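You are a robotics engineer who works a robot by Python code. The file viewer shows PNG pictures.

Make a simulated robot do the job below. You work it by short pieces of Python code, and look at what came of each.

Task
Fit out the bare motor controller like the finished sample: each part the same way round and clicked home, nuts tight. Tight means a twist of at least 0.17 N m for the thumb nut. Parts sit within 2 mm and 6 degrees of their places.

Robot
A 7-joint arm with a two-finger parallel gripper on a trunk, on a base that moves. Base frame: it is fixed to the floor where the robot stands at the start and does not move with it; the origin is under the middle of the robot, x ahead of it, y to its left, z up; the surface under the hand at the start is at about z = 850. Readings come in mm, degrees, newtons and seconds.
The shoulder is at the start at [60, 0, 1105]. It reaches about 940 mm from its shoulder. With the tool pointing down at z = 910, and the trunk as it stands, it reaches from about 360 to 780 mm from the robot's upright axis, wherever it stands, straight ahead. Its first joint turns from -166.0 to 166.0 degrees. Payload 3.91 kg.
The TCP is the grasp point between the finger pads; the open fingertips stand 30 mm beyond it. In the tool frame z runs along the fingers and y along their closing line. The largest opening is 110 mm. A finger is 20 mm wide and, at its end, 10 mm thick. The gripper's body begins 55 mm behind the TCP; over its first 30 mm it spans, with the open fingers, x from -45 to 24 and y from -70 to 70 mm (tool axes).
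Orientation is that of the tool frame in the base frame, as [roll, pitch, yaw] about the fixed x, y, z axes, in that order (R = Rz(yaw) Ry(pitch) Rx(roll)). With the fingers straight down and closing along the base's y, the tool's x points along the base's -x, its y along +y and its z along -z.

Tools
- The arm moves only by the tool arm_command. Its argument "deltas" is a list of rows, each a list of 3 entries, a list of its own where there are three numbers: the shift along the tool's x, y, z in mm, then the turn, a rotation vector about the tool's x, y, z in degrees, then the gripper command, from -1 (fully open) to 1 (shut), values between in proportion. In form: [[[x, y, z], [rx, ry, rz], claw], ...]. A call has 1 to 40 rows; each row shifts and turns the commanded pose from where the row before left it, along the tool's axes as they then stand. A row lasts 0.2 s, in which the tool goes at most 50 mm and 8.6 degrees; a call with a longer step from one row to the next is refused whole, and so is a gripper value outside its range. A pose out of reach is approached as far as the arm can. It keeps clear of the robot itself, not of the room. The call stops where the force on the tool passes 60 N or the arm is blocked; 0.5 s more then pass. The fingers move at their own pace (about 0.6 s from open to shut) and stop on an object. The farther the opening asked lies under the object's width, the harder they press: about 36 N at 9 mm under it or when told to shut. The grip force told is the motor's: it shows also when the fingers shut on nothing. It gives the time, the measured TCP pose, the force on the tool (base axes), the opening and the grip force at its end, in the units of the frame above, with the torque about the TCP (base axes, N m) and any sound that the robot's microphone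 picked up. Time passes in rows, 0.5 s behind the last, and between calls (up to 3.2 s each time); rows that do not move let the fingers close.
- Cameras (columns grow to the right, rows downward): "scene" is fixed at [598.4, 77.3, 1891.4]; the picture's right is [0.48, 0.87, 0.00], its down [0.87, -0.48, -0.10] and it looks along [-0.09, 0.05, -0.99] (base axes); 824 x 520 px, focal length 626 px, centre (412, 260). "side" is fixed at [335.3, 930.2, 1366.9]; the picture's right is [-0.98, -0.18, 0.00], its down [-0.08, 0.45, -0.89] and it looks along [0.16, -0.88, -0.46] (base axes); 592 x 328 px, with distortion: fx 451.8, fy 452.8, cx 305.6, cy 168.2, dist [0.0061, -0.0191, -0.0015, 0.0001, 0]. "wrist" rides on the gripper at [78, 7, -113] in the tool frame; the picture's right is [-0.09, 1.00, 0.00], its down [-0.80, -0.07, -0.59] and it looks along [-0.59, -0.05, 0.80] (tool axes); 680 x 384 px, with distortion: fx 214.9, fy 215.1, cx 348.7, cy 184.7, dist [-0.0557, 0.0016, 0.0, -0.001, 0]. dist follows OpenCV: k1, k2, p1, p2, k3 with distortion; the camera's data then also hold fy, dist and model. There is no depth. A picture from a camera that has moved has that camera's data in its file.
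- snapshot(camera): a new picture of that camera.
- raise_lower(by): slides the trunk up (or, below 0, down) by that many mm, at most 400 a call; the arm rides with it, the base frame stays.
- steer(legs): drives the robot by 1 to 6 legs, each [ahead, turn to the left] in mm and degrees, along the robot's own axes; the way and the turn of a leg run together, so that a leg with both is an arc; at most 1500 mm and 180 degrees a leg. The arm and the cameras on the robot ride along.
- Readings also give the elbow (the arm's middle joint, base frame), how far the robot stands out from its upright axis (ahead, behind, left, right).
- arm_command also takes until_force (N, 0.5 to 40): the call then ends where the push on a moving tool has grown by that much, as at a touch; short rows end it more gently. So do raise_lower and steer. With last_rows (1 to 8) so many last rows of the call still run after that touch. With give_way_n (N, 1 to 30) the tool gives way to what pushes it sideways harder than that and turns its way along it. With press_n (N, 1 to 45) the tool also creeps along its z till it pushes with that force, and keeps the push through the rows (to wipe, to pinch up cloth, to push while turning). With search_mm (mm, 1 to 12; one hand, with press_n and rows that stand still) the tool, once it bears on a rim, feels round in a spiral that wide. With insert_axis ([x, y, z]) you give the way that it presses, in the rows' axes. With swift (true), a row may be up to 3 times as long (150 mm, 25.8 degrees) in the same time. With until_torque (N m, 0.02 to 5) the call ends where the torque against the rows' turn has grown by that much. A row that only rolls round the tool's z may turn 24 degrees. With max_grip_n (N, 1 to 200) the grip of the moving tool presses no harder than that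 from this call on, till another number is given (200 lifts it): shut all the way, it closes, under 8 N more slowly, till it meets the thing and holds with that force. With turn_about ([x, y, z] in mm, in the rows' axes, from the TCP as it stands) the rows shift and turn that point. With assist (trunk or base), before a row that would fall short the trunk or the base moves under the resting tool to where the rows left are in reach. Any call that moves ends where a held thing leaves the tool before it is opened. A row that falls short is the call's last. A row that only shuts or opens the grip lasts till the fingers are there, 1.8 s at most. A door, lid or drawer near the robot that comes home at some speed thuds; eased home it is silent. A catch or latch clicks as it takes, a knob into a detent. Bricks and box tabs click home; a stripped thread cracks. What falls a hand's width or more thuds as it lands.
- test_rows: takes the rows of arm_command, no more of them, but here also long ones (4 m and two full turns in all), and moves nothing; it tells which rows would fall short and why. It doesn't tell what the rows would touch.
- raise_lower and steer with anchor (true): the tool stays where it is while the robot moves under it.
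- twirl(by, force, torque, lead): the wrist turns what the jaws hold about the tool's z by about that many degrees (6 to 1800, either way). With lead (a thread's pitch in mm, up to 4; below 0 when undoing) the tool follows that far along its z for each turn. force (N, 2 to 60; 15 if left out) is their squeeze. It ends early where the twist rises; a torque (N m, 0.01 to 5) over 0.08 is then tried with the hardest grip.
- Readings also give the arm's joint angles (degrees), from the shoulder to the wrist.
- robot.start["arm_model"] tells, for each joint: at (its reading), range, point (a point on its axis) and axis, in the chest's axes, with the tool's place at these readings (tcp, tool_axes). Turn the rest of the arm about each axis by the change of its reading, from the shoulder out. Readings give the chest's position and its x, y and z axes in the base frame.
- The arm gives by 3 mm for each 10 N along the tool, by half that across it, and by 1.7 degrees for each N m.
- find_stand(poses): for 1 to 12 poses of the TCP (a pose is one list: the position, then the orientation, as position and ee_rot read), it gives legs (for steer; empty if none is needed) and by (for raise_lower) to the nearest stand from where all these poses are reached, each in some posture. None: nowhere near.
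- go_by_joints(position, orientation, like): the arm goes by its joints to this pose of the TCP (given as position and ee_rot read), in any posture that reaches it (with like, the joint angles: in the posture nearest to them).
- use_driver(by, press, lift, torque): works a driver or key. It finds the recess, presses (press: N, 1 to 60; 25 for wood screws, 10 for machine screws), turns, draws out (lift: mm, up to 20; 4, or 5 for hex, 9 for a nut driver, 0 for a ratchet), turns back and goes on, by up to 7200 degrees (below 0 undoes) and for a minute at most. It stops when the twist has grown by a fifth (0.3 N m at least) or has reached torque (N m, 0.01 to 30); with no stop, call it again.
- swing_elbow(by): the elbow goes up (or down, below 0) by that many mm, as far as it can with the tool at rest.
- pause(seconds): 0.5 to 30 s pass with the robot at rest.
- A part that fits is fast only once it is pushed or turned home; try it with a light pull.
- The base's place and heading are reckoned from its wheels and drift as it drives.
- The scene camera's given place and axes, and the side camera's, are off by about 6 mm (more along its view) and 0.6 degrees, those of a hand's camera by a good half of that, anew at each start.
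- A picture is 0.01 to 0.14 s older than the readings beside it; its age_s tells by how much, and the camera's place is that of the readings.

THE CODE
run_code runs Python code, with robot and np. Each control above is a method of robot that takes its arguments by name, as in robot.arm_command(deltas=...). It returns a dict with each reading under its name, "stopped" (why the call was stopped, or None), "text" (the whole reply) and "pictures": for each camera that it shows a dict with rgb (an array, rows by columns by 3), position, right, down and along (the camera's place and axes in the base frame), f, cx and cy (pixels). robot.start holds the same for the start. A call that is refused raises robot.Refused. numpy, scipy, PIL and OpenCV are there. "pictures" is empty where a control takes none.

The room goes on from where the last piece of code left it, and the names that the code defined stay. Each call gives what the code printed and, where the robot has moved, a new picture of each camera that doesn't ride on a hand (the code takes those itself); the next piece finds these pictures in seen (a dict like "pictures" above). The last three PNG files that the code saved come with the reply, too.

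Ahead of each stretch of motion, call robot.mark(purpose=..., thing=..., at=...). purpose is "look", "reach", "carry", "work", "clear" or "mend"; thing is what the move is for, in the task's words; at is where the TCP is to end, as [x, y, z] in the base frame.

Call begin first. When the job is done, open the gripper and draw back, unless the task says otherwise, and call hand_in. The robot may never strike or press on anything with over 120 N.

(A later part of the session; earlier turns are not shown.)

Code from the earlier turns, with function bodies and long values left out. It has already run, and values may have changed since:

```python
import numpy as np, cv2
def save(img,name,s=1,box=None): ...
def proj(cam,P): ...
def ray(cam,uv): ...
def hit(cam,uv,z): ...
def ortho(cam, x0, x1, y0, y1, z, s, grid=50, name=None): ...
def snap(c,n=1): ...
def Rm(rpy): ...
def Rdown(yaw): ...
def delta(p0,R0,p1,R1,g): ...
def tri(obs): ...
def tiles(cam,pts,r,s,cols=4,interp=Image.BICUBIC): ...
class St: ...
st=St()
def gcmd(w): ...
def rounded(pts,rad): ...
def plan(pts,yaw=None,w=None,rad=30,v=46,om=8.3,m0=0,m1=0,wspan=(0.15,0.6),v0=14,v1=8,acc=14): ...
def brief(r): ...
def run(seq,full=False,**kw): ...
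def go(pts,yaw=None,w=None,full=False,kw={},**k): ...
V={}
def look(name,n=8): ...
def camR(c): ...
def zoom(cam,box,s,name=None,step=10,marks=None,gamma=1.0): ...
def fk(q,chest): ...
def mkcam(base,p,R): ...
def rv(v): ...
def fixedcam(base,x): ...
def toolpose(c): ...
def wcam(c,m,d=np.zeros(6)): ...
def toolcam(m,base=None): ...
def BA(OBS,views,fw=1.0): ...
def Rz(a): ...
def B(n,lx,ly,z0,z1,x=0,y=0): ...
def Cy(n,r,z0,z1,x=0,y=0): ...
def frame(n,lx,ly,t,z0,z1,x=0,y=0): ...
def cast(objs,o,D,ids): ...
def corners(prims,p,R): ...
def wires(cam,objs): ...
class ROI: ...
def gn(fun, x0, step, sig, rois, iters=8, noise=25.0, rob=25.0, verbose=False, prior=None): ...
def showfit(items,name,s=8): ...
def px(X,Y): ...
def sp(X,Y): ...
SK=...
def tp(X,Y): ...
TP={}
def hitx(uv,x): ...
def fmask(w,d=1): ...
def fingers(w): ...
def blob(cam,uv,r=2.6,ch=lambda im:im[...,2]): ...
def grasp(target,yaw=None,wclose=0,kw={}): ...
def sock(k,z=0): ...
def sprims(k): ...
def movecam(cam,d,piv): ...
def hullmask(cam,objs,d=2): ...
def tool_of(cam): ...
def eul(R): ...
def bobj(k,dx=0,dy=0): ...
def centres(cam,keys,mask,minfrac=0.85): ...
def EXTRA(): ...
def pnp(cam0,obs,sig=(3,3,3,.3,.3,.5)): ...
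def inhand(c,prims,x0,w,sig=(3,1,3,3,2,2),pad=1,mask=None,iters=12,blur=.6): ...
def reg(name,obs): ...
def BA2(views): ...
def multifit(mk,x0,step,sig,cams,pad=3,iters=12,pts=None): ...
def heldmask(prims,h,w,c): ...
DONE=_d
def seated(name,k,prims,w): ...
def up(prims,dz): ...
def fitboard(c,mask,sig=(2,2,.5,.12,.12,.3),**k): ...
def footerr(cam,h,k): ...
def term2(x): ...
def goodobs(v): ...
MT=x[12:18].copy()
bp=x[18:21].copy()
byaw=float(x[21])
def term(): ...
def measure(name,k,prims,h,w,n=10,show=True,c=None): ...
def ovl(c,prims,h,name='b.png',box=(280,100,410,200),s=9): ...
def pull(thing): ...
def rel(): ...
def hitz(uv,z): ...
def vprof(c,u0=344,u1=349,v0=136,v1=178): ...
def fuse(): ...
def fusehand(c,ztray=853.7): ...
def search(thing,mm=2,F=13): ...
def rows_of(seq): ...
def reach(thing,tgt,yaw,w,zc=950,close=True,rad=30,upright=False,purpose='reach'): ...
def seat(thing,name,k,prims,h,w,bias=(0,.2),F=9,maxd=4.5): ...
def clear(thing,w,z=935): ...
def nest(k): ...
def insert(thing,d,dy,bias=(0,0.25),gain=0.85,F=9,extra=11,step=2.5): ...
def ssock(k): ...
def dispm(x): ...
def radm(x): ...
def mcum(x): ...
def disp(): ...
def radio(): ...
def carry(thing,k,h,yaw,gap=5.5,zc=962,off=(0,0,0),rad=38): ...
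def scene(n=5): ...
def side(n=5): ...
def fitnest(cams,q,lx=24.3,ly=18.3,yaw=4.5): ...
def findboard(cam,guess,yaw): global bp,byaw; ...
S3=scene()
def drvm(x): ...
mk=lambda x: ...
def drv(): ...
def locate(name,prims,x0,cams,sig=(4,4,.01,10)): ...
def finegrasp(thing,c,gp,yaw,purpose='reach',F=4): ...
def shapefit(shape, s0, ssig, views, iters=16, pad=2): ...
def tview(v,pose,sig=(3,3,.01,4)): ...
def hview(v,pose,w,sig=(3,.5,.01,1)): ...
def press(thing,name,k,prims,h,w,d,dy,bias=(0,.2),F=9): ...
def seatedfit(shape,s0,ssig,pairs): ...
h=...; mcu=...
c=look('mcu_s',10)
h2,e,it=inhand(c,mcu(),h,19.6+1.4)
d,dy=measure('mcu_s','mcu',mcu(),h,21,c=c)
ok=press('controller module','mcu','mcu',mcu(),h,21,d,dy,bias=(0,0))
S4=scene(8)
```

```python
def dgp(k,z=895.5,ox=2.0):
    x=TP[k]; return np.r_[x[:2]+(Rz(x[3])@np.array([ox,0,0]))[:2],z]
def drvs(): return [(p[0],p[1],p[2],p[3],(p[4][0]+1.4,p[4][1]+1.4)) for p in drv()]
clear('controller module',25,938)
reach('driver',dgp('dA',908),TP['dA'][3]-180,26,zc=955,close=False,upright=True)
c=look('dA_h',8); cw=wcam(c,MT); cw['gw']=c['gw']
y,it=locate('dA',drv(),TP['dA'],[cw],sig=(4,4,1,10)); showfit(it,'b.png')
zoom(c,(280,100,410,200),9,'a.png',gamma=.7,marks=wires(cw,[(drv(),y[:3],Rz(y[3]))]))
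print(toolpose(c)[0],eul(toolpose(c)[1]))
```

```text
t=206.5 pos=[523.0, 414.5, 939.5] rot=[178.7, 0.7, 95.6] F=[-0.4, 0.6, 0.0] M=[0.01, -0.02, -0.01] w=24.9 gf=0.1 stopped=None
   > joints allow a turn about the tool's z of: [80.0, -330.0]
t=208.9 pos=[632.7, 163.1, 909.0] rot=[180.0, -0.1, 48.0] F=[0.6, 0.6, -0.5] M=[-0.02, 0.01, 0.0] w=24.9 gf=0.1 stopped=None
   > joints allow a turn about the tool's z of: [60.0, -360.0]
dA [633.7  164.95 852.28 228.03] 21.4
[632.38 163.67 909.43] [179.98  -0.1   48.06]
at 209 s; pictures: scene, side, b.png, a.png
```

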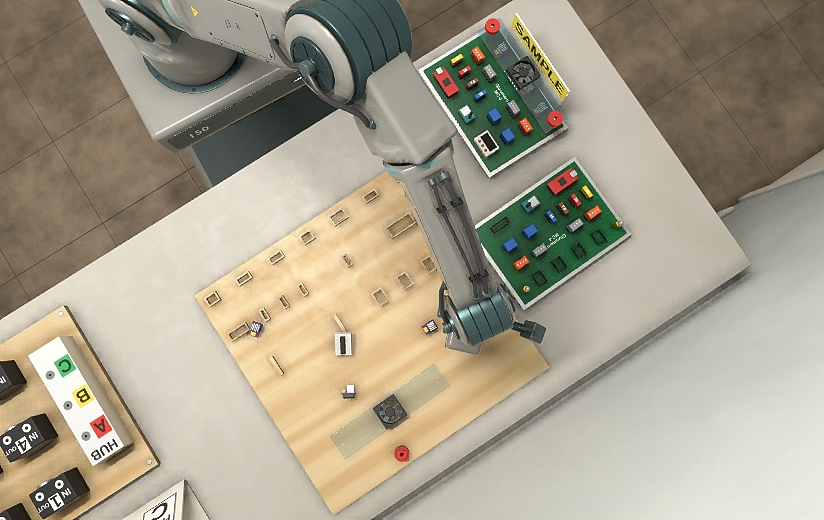

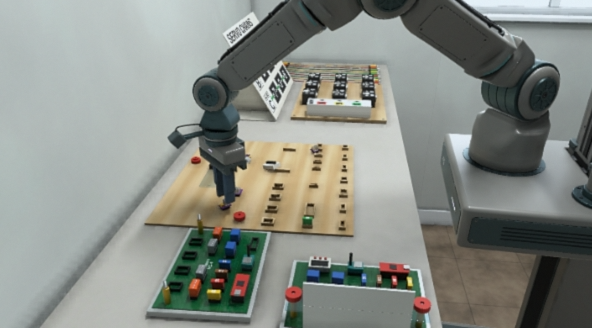

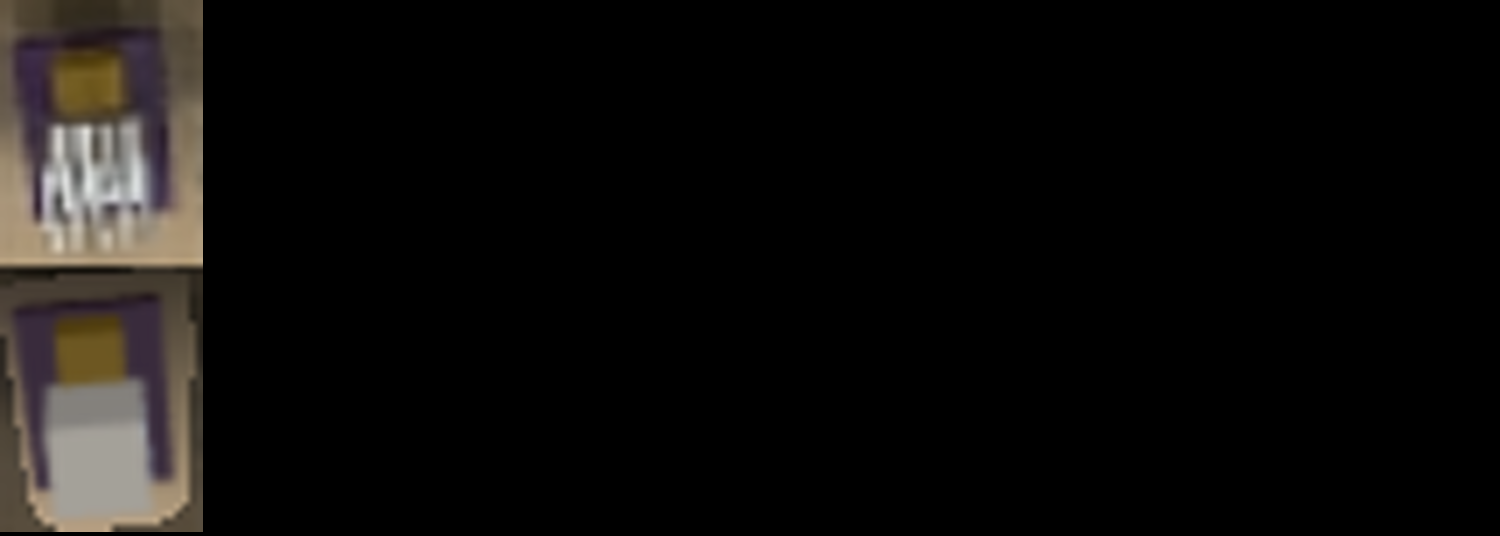

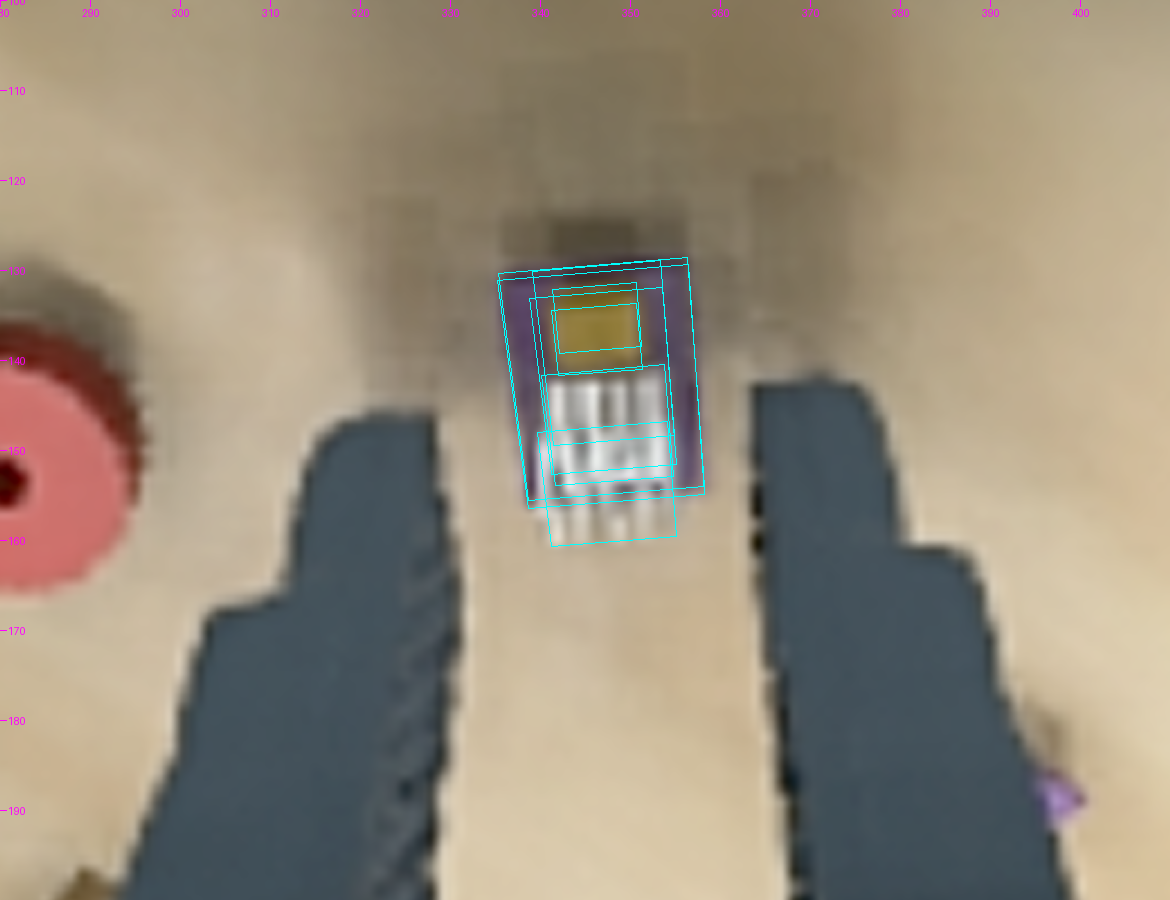

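```python
TP['dA']=y.copy()
r=finegrasp('driver',c,dgp('dA',895.3),y[3]-180)
c=look('dA_g',10)
p_,R_=toolpose(c); h0=R_.T@(np.r_[y[:2],852.3]-p_); print(h0)
h,e,it=inhand(c,drvs(),[h0[0],h0[1],h0[2],180,0,0],r['gripper_width']+1.4,sig=(2,1,1.5,3,.3,.3)); print(h,e); ovl(c,drvs(),h,'a.png')
```

```text
t=210.5 pos=[634.6, 163.3, 894.5] rot=[179.9, 0.0, 48.0] F=[0.2, -0.1, 0.6] M=[0.01, -0.01, 0.01] w=10.6 gf=35.9 stopped=None
   > joints allow a turn about the tool's z of: [60.0, -360.0]
[ 1.17 -1.93 42.29]
[  0.94  -1.9   42.77 178.89  -0.02  -1.51] 23.92872868130158
at 211 s; pictures: scene, side, a.png
```

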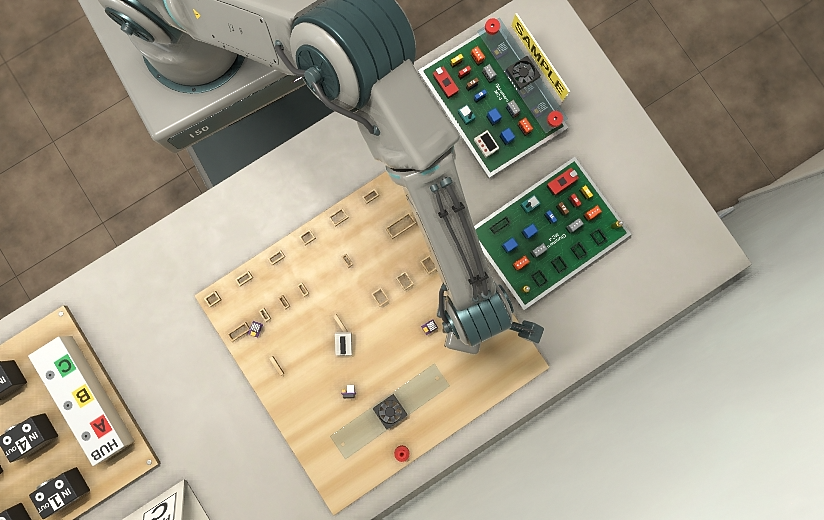

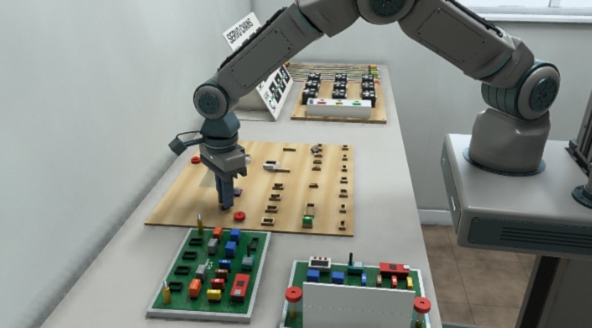

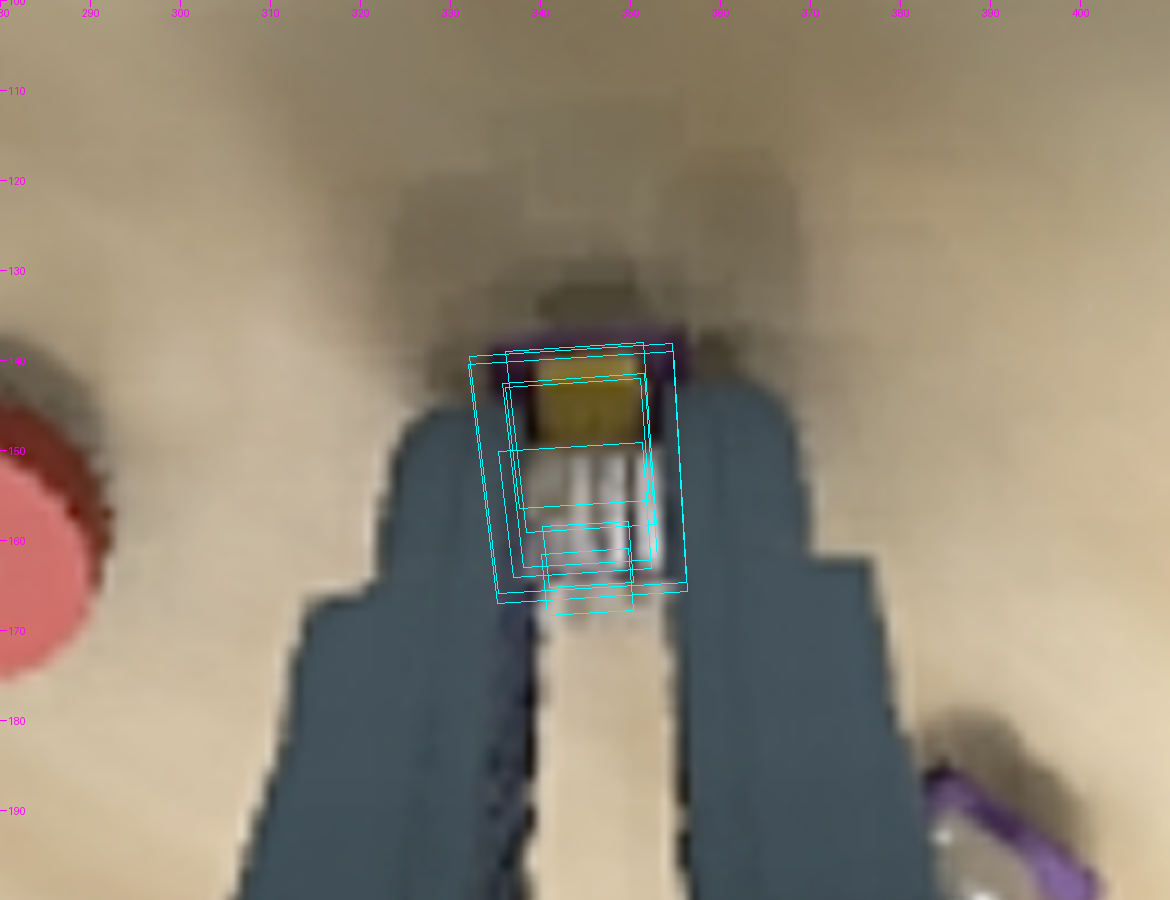

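```python
h,e,it=inhand(c,drvs(),[2.0,0,42.6,0,0,0],12,sig=(2,1,1.2,3,.01,.01)); print(h,e); ovl(c,drvs(),h,'a.png'); showfit([it],'b.png')
for z in (41,42,43,44):
    hh,e,_=inhand(c,drvs(),[2.0,0,z,0,0,0],12,sig=(2,1,.01,3,.01,.01)); print(hh,e)
```

```text
[ 2.34 -0.33 42.48 -0.31  0.    0.  ] 19.970845711606426
[ 3.1  -0.23 41.   -0.4   0.    0.  ] 20.225365694318796
[ 2.47 -0.3  42.   -0.62  0.    0.  ] 19.856977018963796
[ 2.07 -0.33 43.   -0.7  -0.    0.  ] 19.833012766254917
[ 1.61 -0.41 44.   -0.16  0.   -0.  ] 19.61129986491861
at 211 s; pictures: a.png, b.png
```

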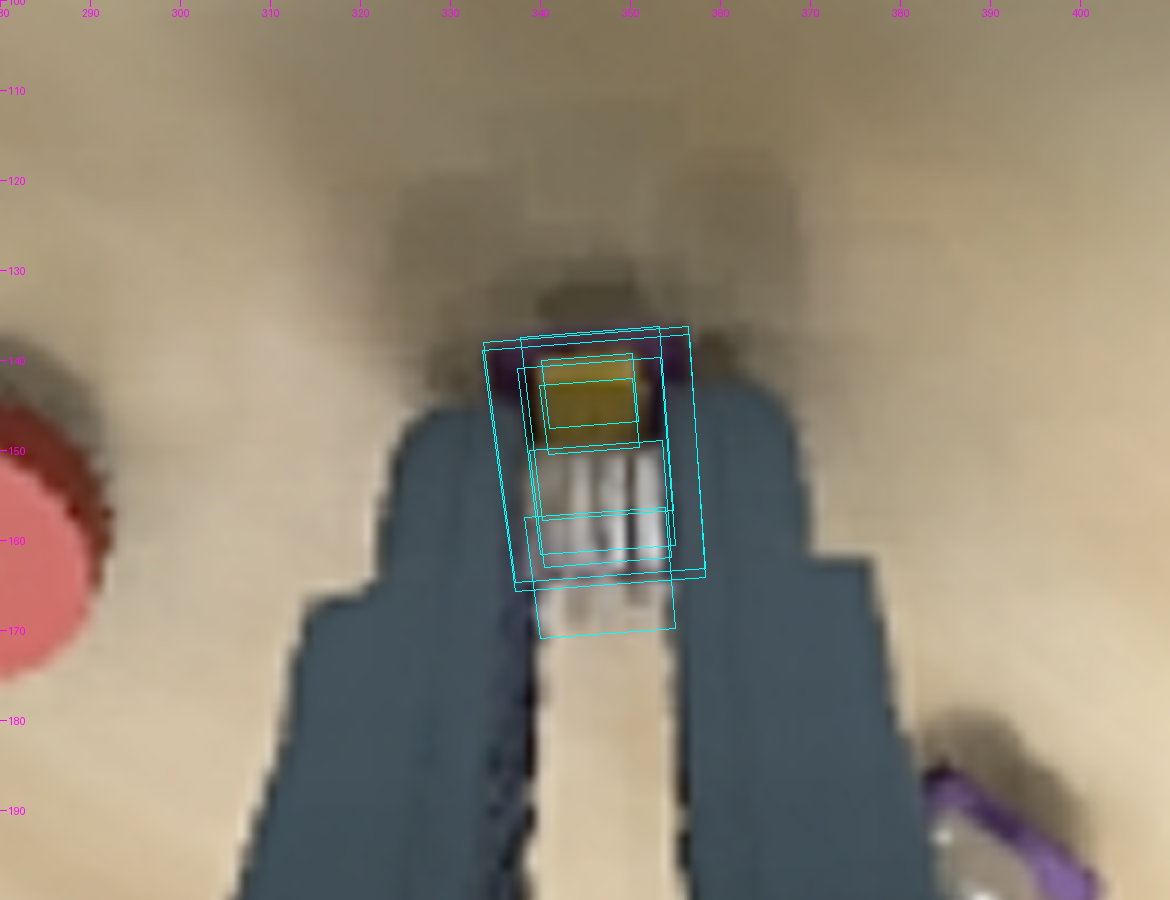

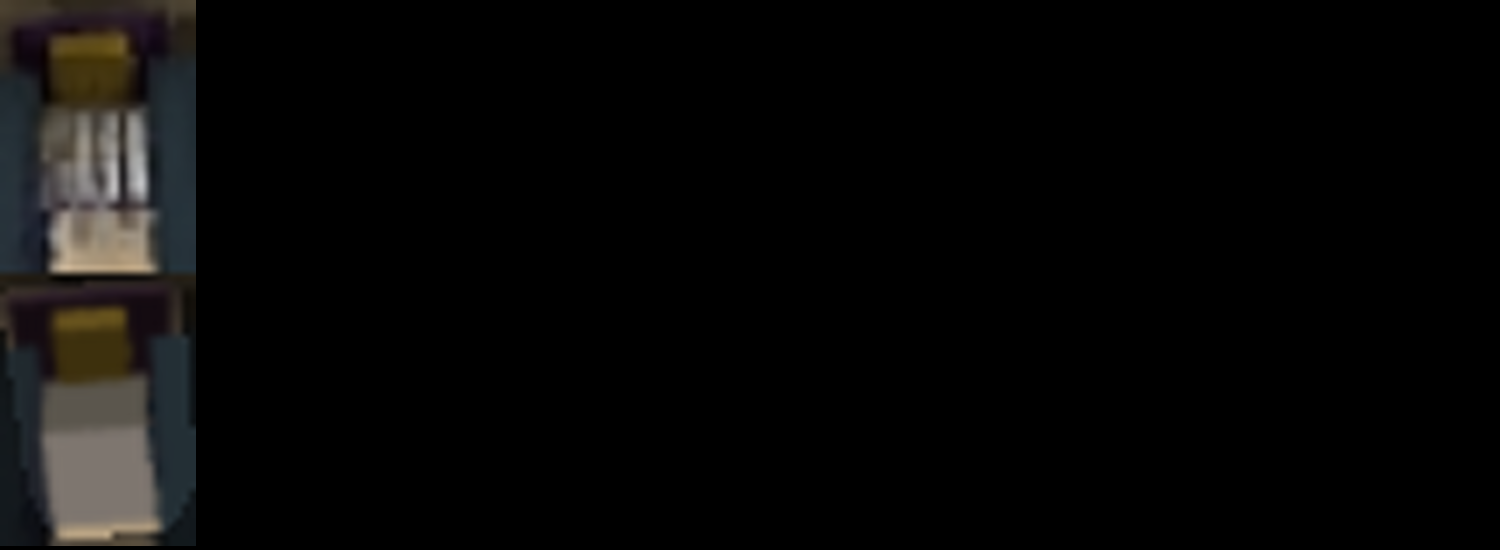

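```python
h[3]=0
carry('driver','d4',h,byaw+180,gap=6,zc=962)
d,dy=measure('dA_s','d4',drvs(),h,12)
```

```text
t=214.9 pos=[631.9, 423.0, 917.1] rot=[-179.7, 0.4, -174.7] F=[-0.6, 0.5, -1.5] M=[-0.03, 0.02, 0.01] w=10.6 gf=35.8 stopped=None
   > joints allow a turn about the tool's z of: [150.0, -220.0]
board: n 13 rms px 0.32 max 0.95 tool [632.09 420.08 917.07] [-179.88    0.4  -174.46] | readings [632.8  421.75 916.74] [-179.73    0.39 -174.64] | cmd (array([635.13, 420.37, 916.69]), 185.5752294301678)
-> to socket [  2.74   0.35 -13.27] yaw 0.03
at 215 s; pictures: scene, side, a.png
```

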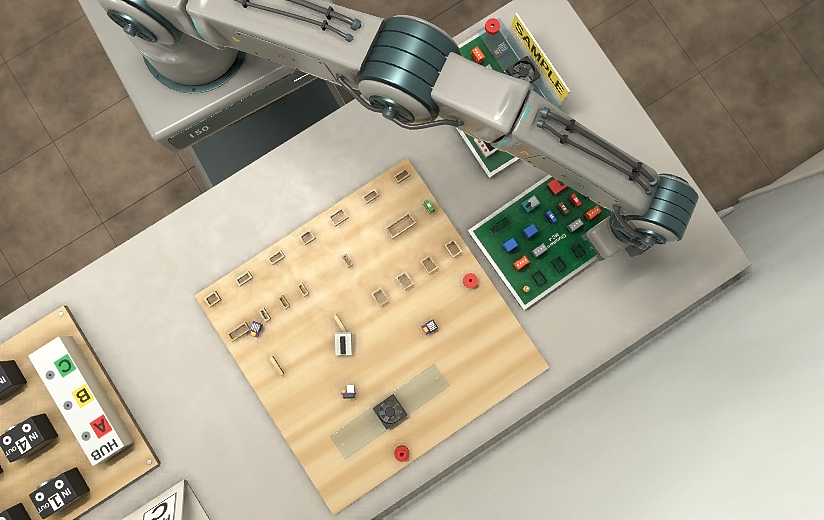

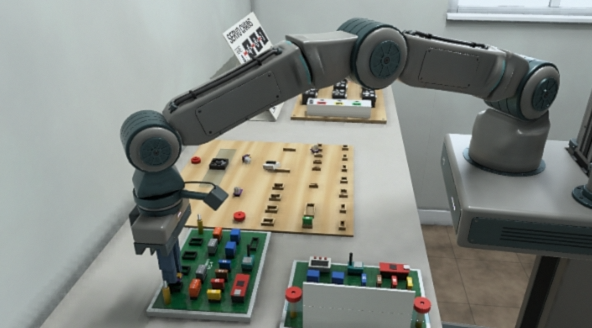

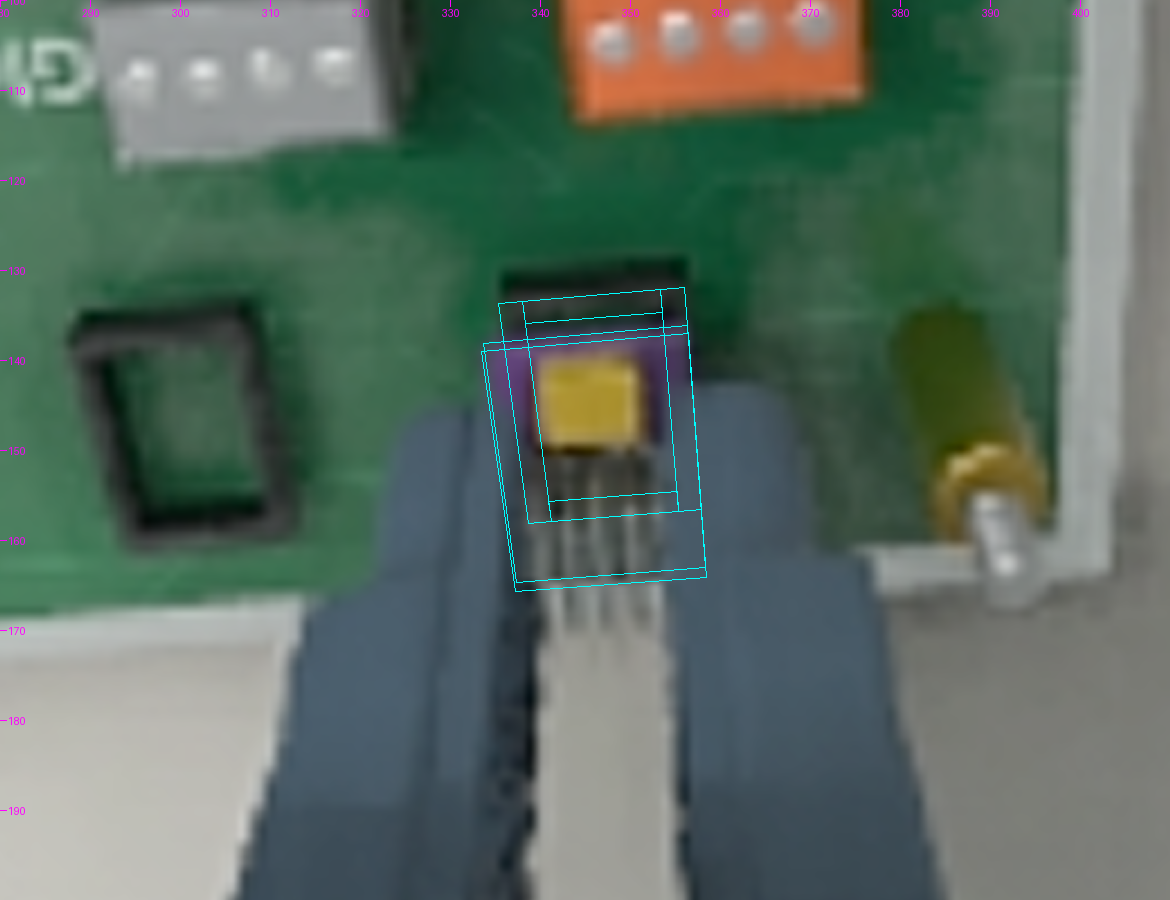

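```python
ok=press('driver','dA','d4',drvs(),h,12,d,dy,bias=(0,0)); print(ok)
```

```text
t=217.8 pos=[635.6, 421.6, 903.4] rot=[180.0, -0.3, -174.7] F=[-3.7, 0.6, 3.8] M=[-0.02, 0.2, -0.08] w=10.6 gf=36.5 stopped=None
   > joints allow a turn about the tool's z of: [150.0, -210.0]
   > a touch in row 10; it went on from row 12
   > heard: snap
sank 13.7 of 13.3
t=220.3 pos=[636.6, 420.2, 903.8] rot=[179.8, 0.0, -174.8] F=[-0.6, 1.7, -5.4] M=[0.01, 0.18, -0.22] w=10.6 gf=35.8 stopped=None
   > joints allow a turn about the tool's z of: [150.0, -210.0]
pull: rose 0.4, now 5.4 N CHECK
board: n 13 rms px 0.30 max 1.10 tool [634.96 420.32 903.89] [ 179.54    0.03 -174.  ] | readings [637.89 420.46 904.15] [ 179.83    0.02 -174.79] | cmd (array([637.52, 420.67, 907.15]), 185.5752294301678)
-> to socket [ 0.18 -0.28 -0.1 ] yaw -0.43
False
at 220 s; pictures: scene, side, a.png
```

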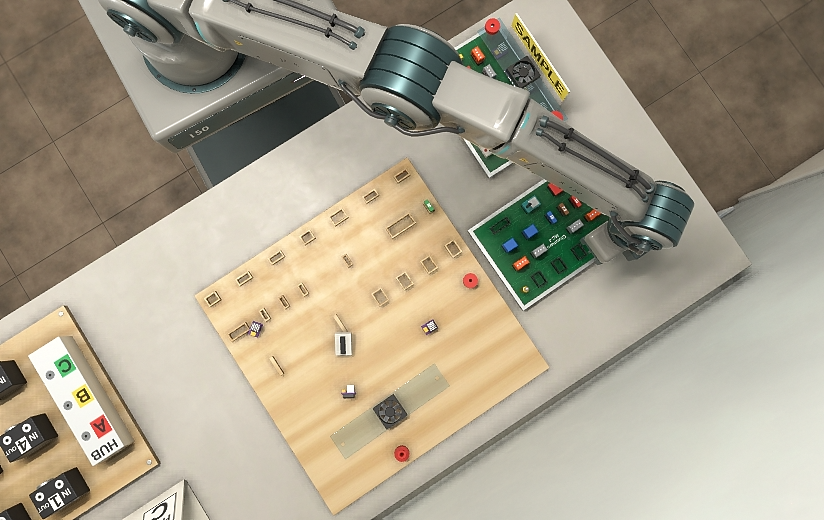

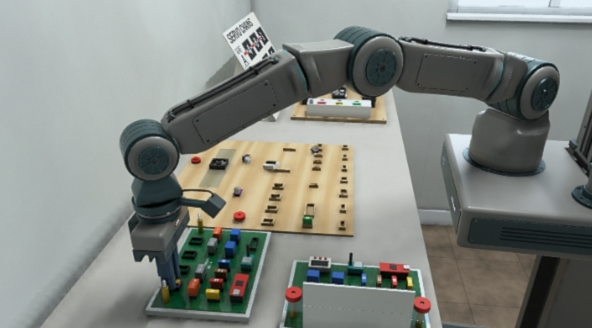

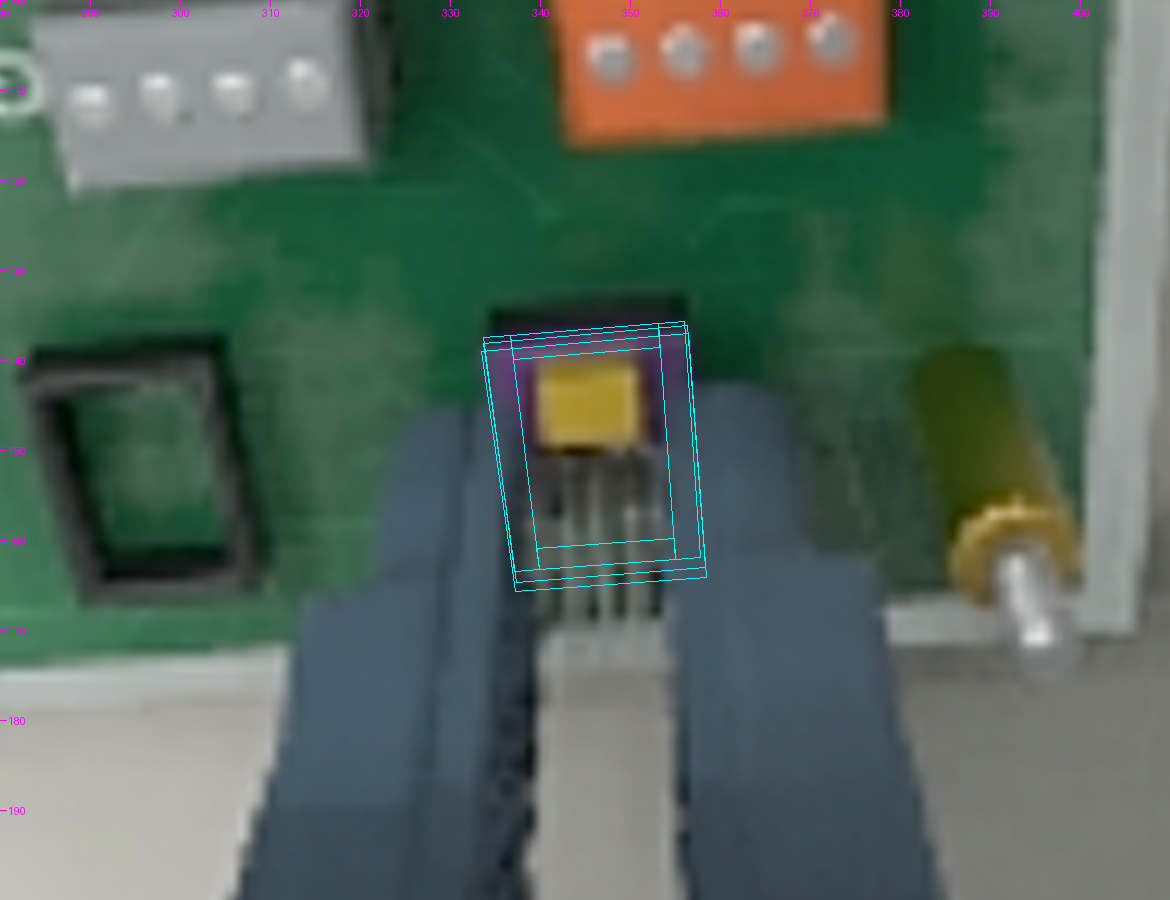

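```python
DONE['d4']=drvs()
def hover_drv(k,yaw,w=25,z=908,zc=955,upright=False):
    reach('driver',dgp(k,z),yaw,w,zc=zc,close=False,upright=upright)
    c=look(k+'_h',8); cw=wcam(c,MT); cw['gw']=c['gw']
    y,it=locate(k,drv(),np.r_[TP[k][:2],852.8,TP[k][3]],[cw],sig=(4,4,.7,10))
    zoom(c,(280,100,410,200),9,'a.png',gamma=.7,marks=wires(cw,[(drv(),y[:3],Rz(y[3]))]))
    print(toolpose(c)[0],eul(toolpose(c)[1])); return c,y
clear('driver',18,945)
c,y=hover_drv('dB',270.3)
```

```text
t=221.7 pos=[636.2, 420.3, 945.2] rot=[-179.9, 0.6, -174.5] F=[-0.2, -0.2, -0.3] M=[0.03, -0.01, -0.01] w=18.0 gf=0.0 stopped=None
   > joints allow a turn about the tool's z of: [150.0, -210.0]
t=224.9 pos=[625.9, 107.5, 905.0] rot=[-179.6, 0.0, -89.8] F=[-0.7, -0.1, -0.3] M=[0.0, 0.0, -0.01] w=25.9 gf=0.0 stopped=None
   > joints allow a turn about the tool's z of: [290.0, -130.0]
dB [627.15 104.97 854.66  91.62] 15.2
[626.14 107.2  905.27] [-179.51   -0.02  -89.79]
at 225 s; pictures: scene, side, a.png
```

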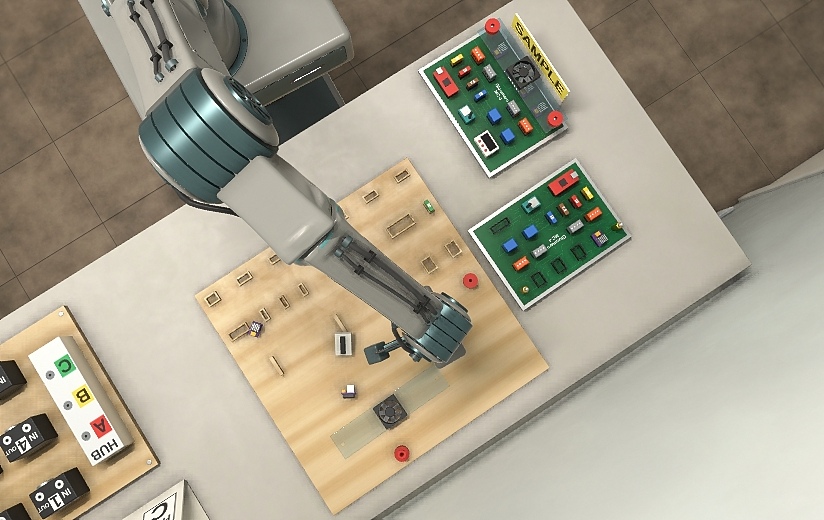

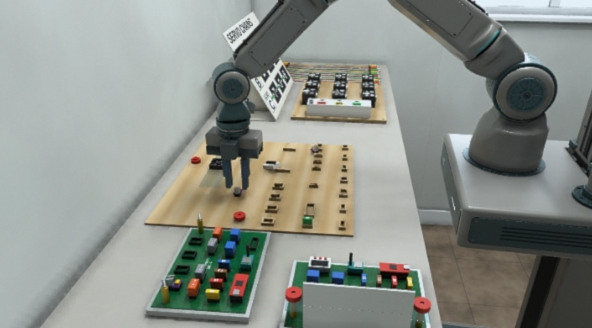

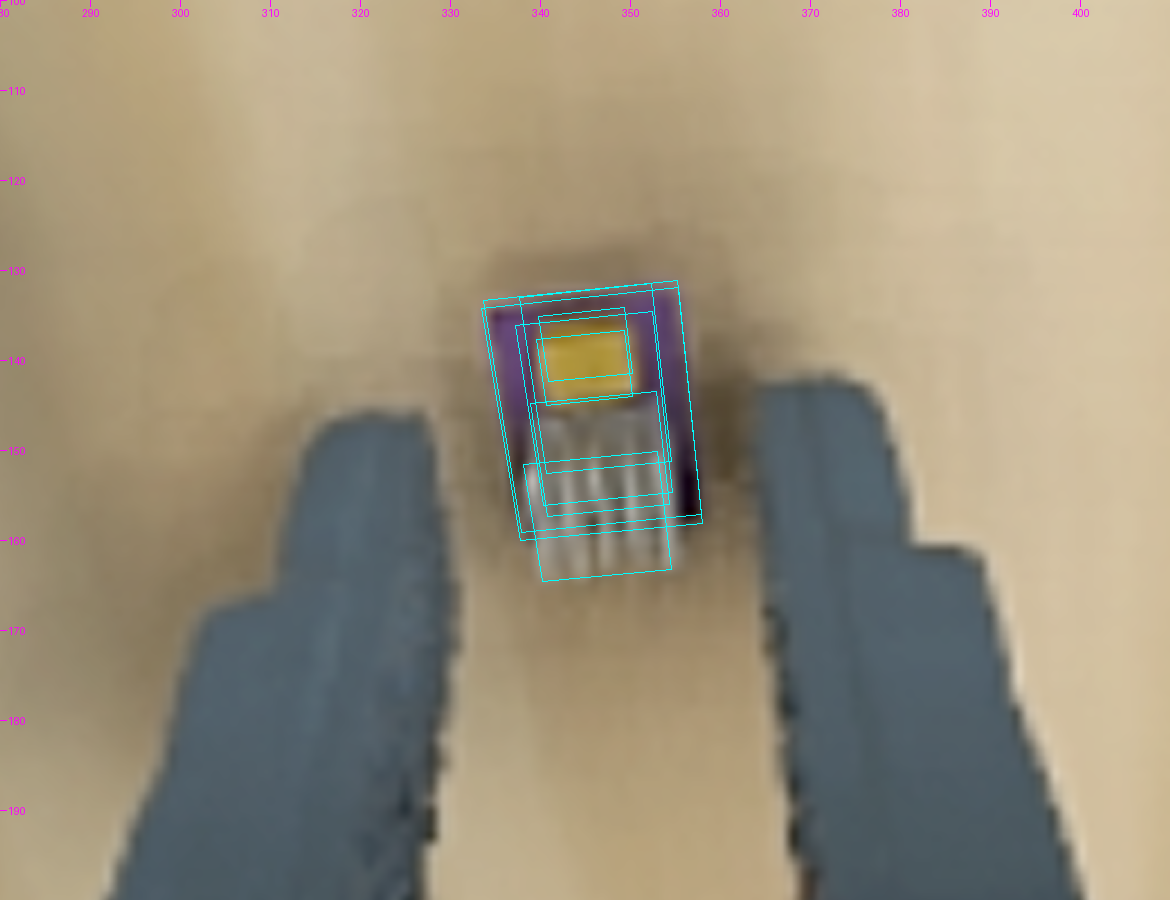

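```python
def grasp_drv(k,c,y,z=895.6):
    cw=wcam(c,MT); cw['gw']=c['gw']
    y,_=locate(k,drv(),np.r_[y[:2],(y[2]+853)/2,y[3]],[cw],sig=(4,4,.01,10)); TP[k]=y.copy()
    r=finegrasp('driver',c,dgp(k,z+(y[2]-853.3)),y[3]-180)
    c=look(k+'_g',10); p_,R_=toolpose(c); hz=p_[2]-(y[2]-1.0)
    h,e,it=inhand(c,drvs(),[2.0,0,(hz+42.8)/2,0,0,0],12,sig=(2,1,.6,3,.01,.01)); print(hz,h,e); ovl(c,drvs(),h,'a.png'); return h
h=grasp_drv('dB',c,y)
S5=scene(8); print(findboard(S5,bp,byaw)); print(findboard(S3,bp,byaw))
```

```text
dB [627.17 105.39 853.83  92.38] 14.7
t=226.4 pos=[628.0, 108.2, 897.4] rot=[-179.5, 0.0, -87.6] F=[1.0, -0.3, 0.0] M=[0.03, -0.01, 0.01] w=10.7 gf=35.5 stopped=None
   > joints allow a turn about the tool's z of: [290.0, -130.0]
44.59711488261803 [ 2.   -0.57 44.35 -0.48  0.   -0.  ] 10.239251211307632
board [588.9  355.51 861.3 ] 5.148693975768831 4 0.21
None
board [587.29 356.85 861.3 ] 5.7162176490788665 4 0.19
None
at 226 s; pictures: scene, side, a.png
```

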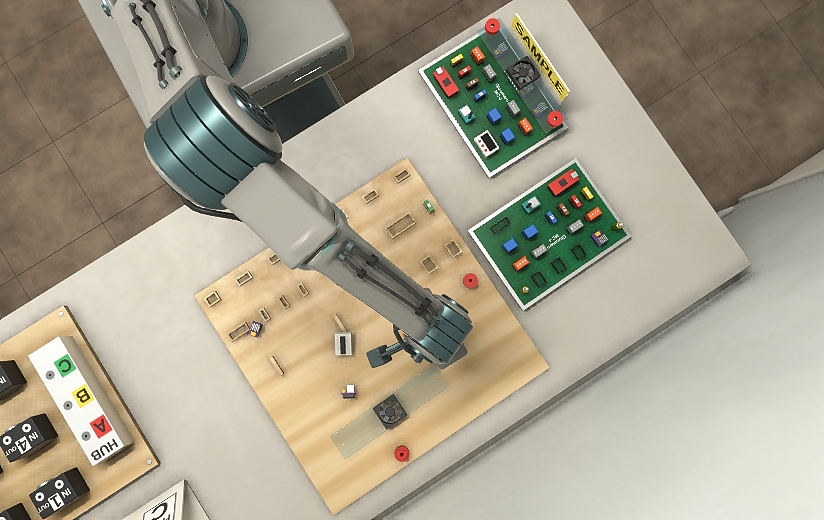

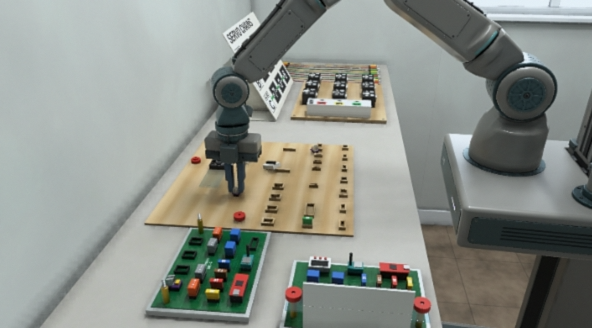

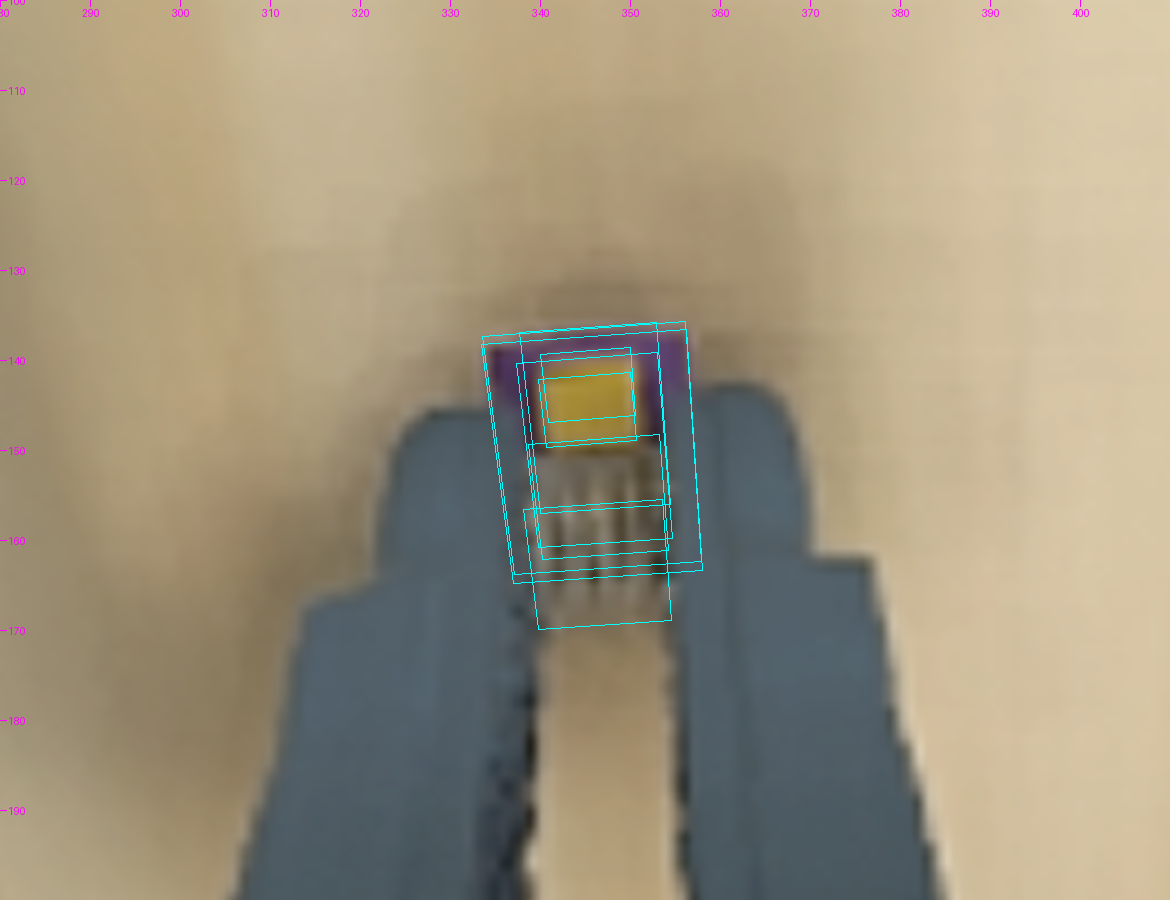

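```python
bp=np.array([588.6,354.6,861.3]); byaw=5.08
h[3]=0; h[0]=1.4
carry('driver','d3',h,byaw+180,gap=6,zc=962)
c=look('dB_s',10)
def pot_c(c):
    im=c['rgb'][134:156,334:358].astype(float); yv=np.clip((im[...,0]+im[...,1])/2-im[...,2]-15,0,None); yv=np.clip(yv/np.percentile(yv,88),0,1)
    vv,uu=np.mgrid[134:156,334:358]; return np.array([(yv*uu).sum(),(yv*vv).sum()])/yv.sum(),yv.sum()
for n_ in ('dA_g','dA_s','dA_in','dB_g','dB_s'): print(n_,pot_c(V[n_]))
for x0 in (0.5,2.0):
    print(inhand(c,drvs(),[x0,-.4,h[2],0,0,0],12,sig=(3,1,.01,3,.01,.01))[:2])
print(inhand(V['dA_s'],drvs(),[2,-.4,42.5,0,0,0],12,sig=(3,1,.01,3,.01,.01))[:2])
d,dy=measure('dB_s','d3',drvs(),h,12,c=c)
```

```text
t=229.7 pos=[639.8, 381.5, 918.7] rot=[-179.9, 0.4, -174.8] F=[0.1, -0.3, -0.7] M=[0.02, 0.03, 0.03] w=10.7 gf=36.7 stopped=None
   > joints allow a turn about the tool's z of: [160.0, -220.0]
dA_g (array([345.39, 143.74]), np.float64(101.43366186504929))
dA_s (array([345.51, 144.68]), np.float64(95.67407407407407))
dA_in (array([345.51, 144.8 ]), np.float64(94.11291348600508))
dB_g (array([345.38, 143.17]), np.float64(126.79629629629629))
dB_s (array([345.57, 144.87]), np.float64(94.98640641338446))
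(array([ 2.08, -0.63, 44.35, -0.83,  0.  ,  0.  ]), 11.74115983599177)
(array([ 2.02, -0.46, 44.35,  0.03,  0.  , -0.  ]), 11.411280356337627)
(array([ 3.  , -0.35, 42.5 ,  0.6 ,  0.  ,  0.  ]), 12.64282578722213)
board: n 13 rms px 0.35 max 1.04 tool [640.11 379.77 917.86] [ 179.96    0.42 -174.6 ] | readings [640.27 380.63 917.96] [-179.93    0.38 -174.81] | cmd (array([639.97, 379.82, 918.55]), 185.08)
-> to socket [ -0.47  -0.01 -12.2 ] yaw -0.32
at 230 s; pictures: scene, side, a.png
```

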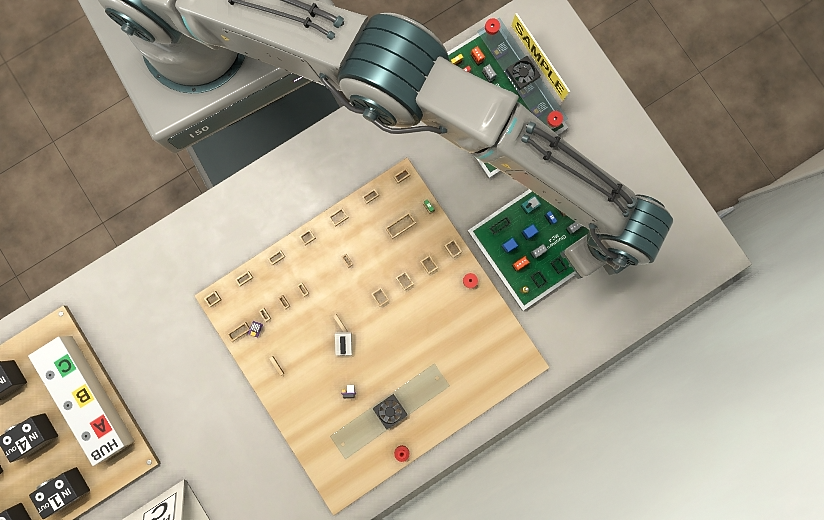

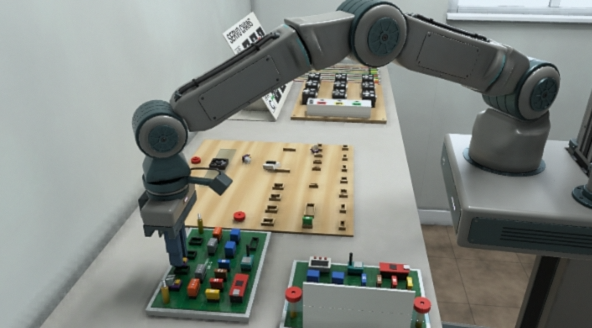

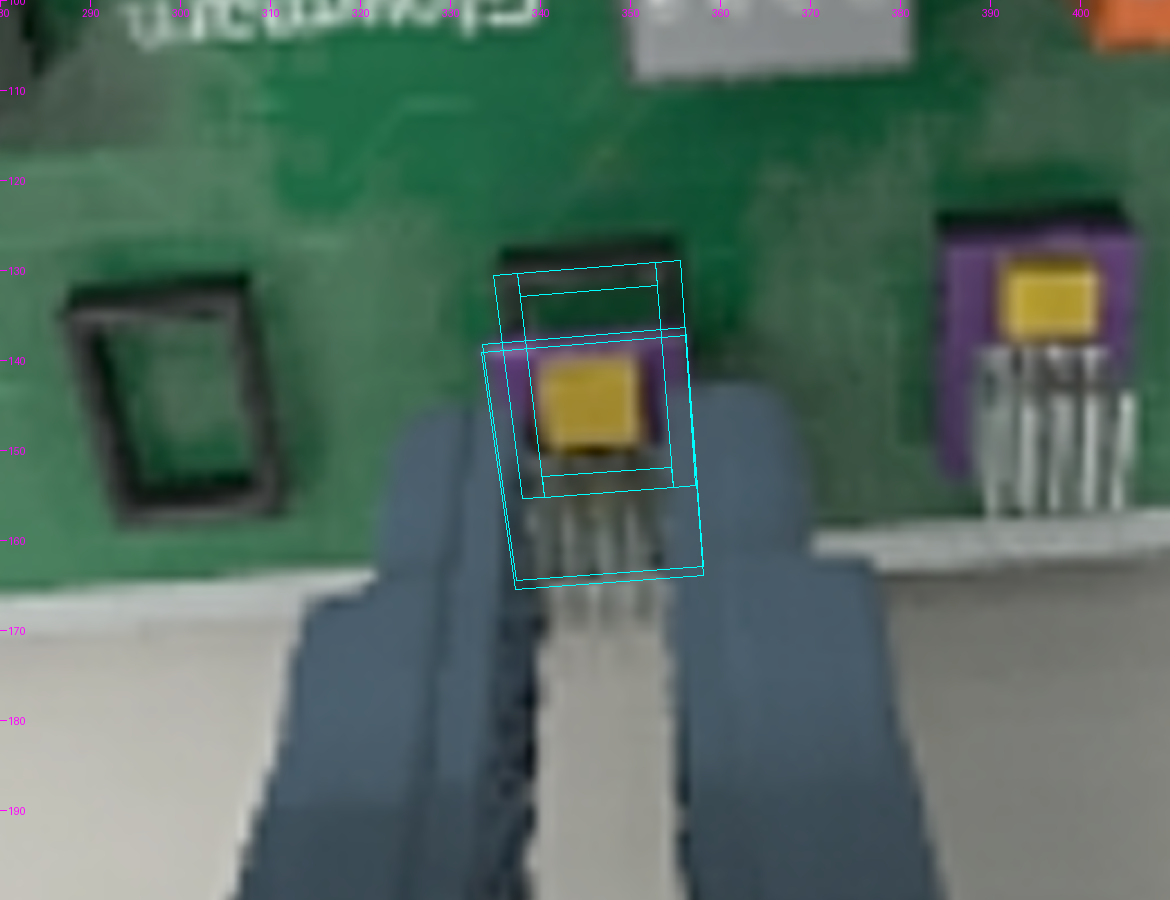

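```python
h[1]=-0.35; d,dy=footerr(c['cb'],h,'d3'); print(d,dy)
ok=press('driver','dB','d3',drvs(),h,12,d,dy,bias=(-0.2,0)); print(ok)
```

```text
[ -0.45  -0.23 -12.2 ] -0.32130234904857957
t=232.5 pos=[639.9, 379.8, 907.5] rot=[179.8, 0.3, -175.0] F=[0.2, 0.3, 4.3] M=[0.0, 0.08, -0.02] w=10.7 gf=36.3 stopped=None
   > joints allow a turn about the tool's z of: [160.0, -220.0]
   > a touch in row 9; it went on from row 12
   > heard: snap
sank 11.2 of 12.2
t=234.6 pos=[639.9, 379.8, 907.5] rot=[-180.0, 0.4, -175.0] F=[1.8, 1.2, -5.9] M=[-0.02, -0.01, -0.06] w=10.7 gf=35.9 stopped=None
   > joints allow a turn about the tool's z of: [160.0, -220.0]
pull: rose 0.0, now 5.9 N CHECK
board: n 13 rms px 0.34 max 1.11 tool [639.31 379.6  905.9 ] [ 179.93    0.41 -174.67] | readings [639.64 380.03 906.44] [-179.97    0.35 -175.  ] | cmd (array([639.81, 379.68, 911.25]), 185.08)
-> to socket [ 0.36 -0.08 -0.24] yaw -0.25
False
at 235 s; pictures: scene, side, a.png
```

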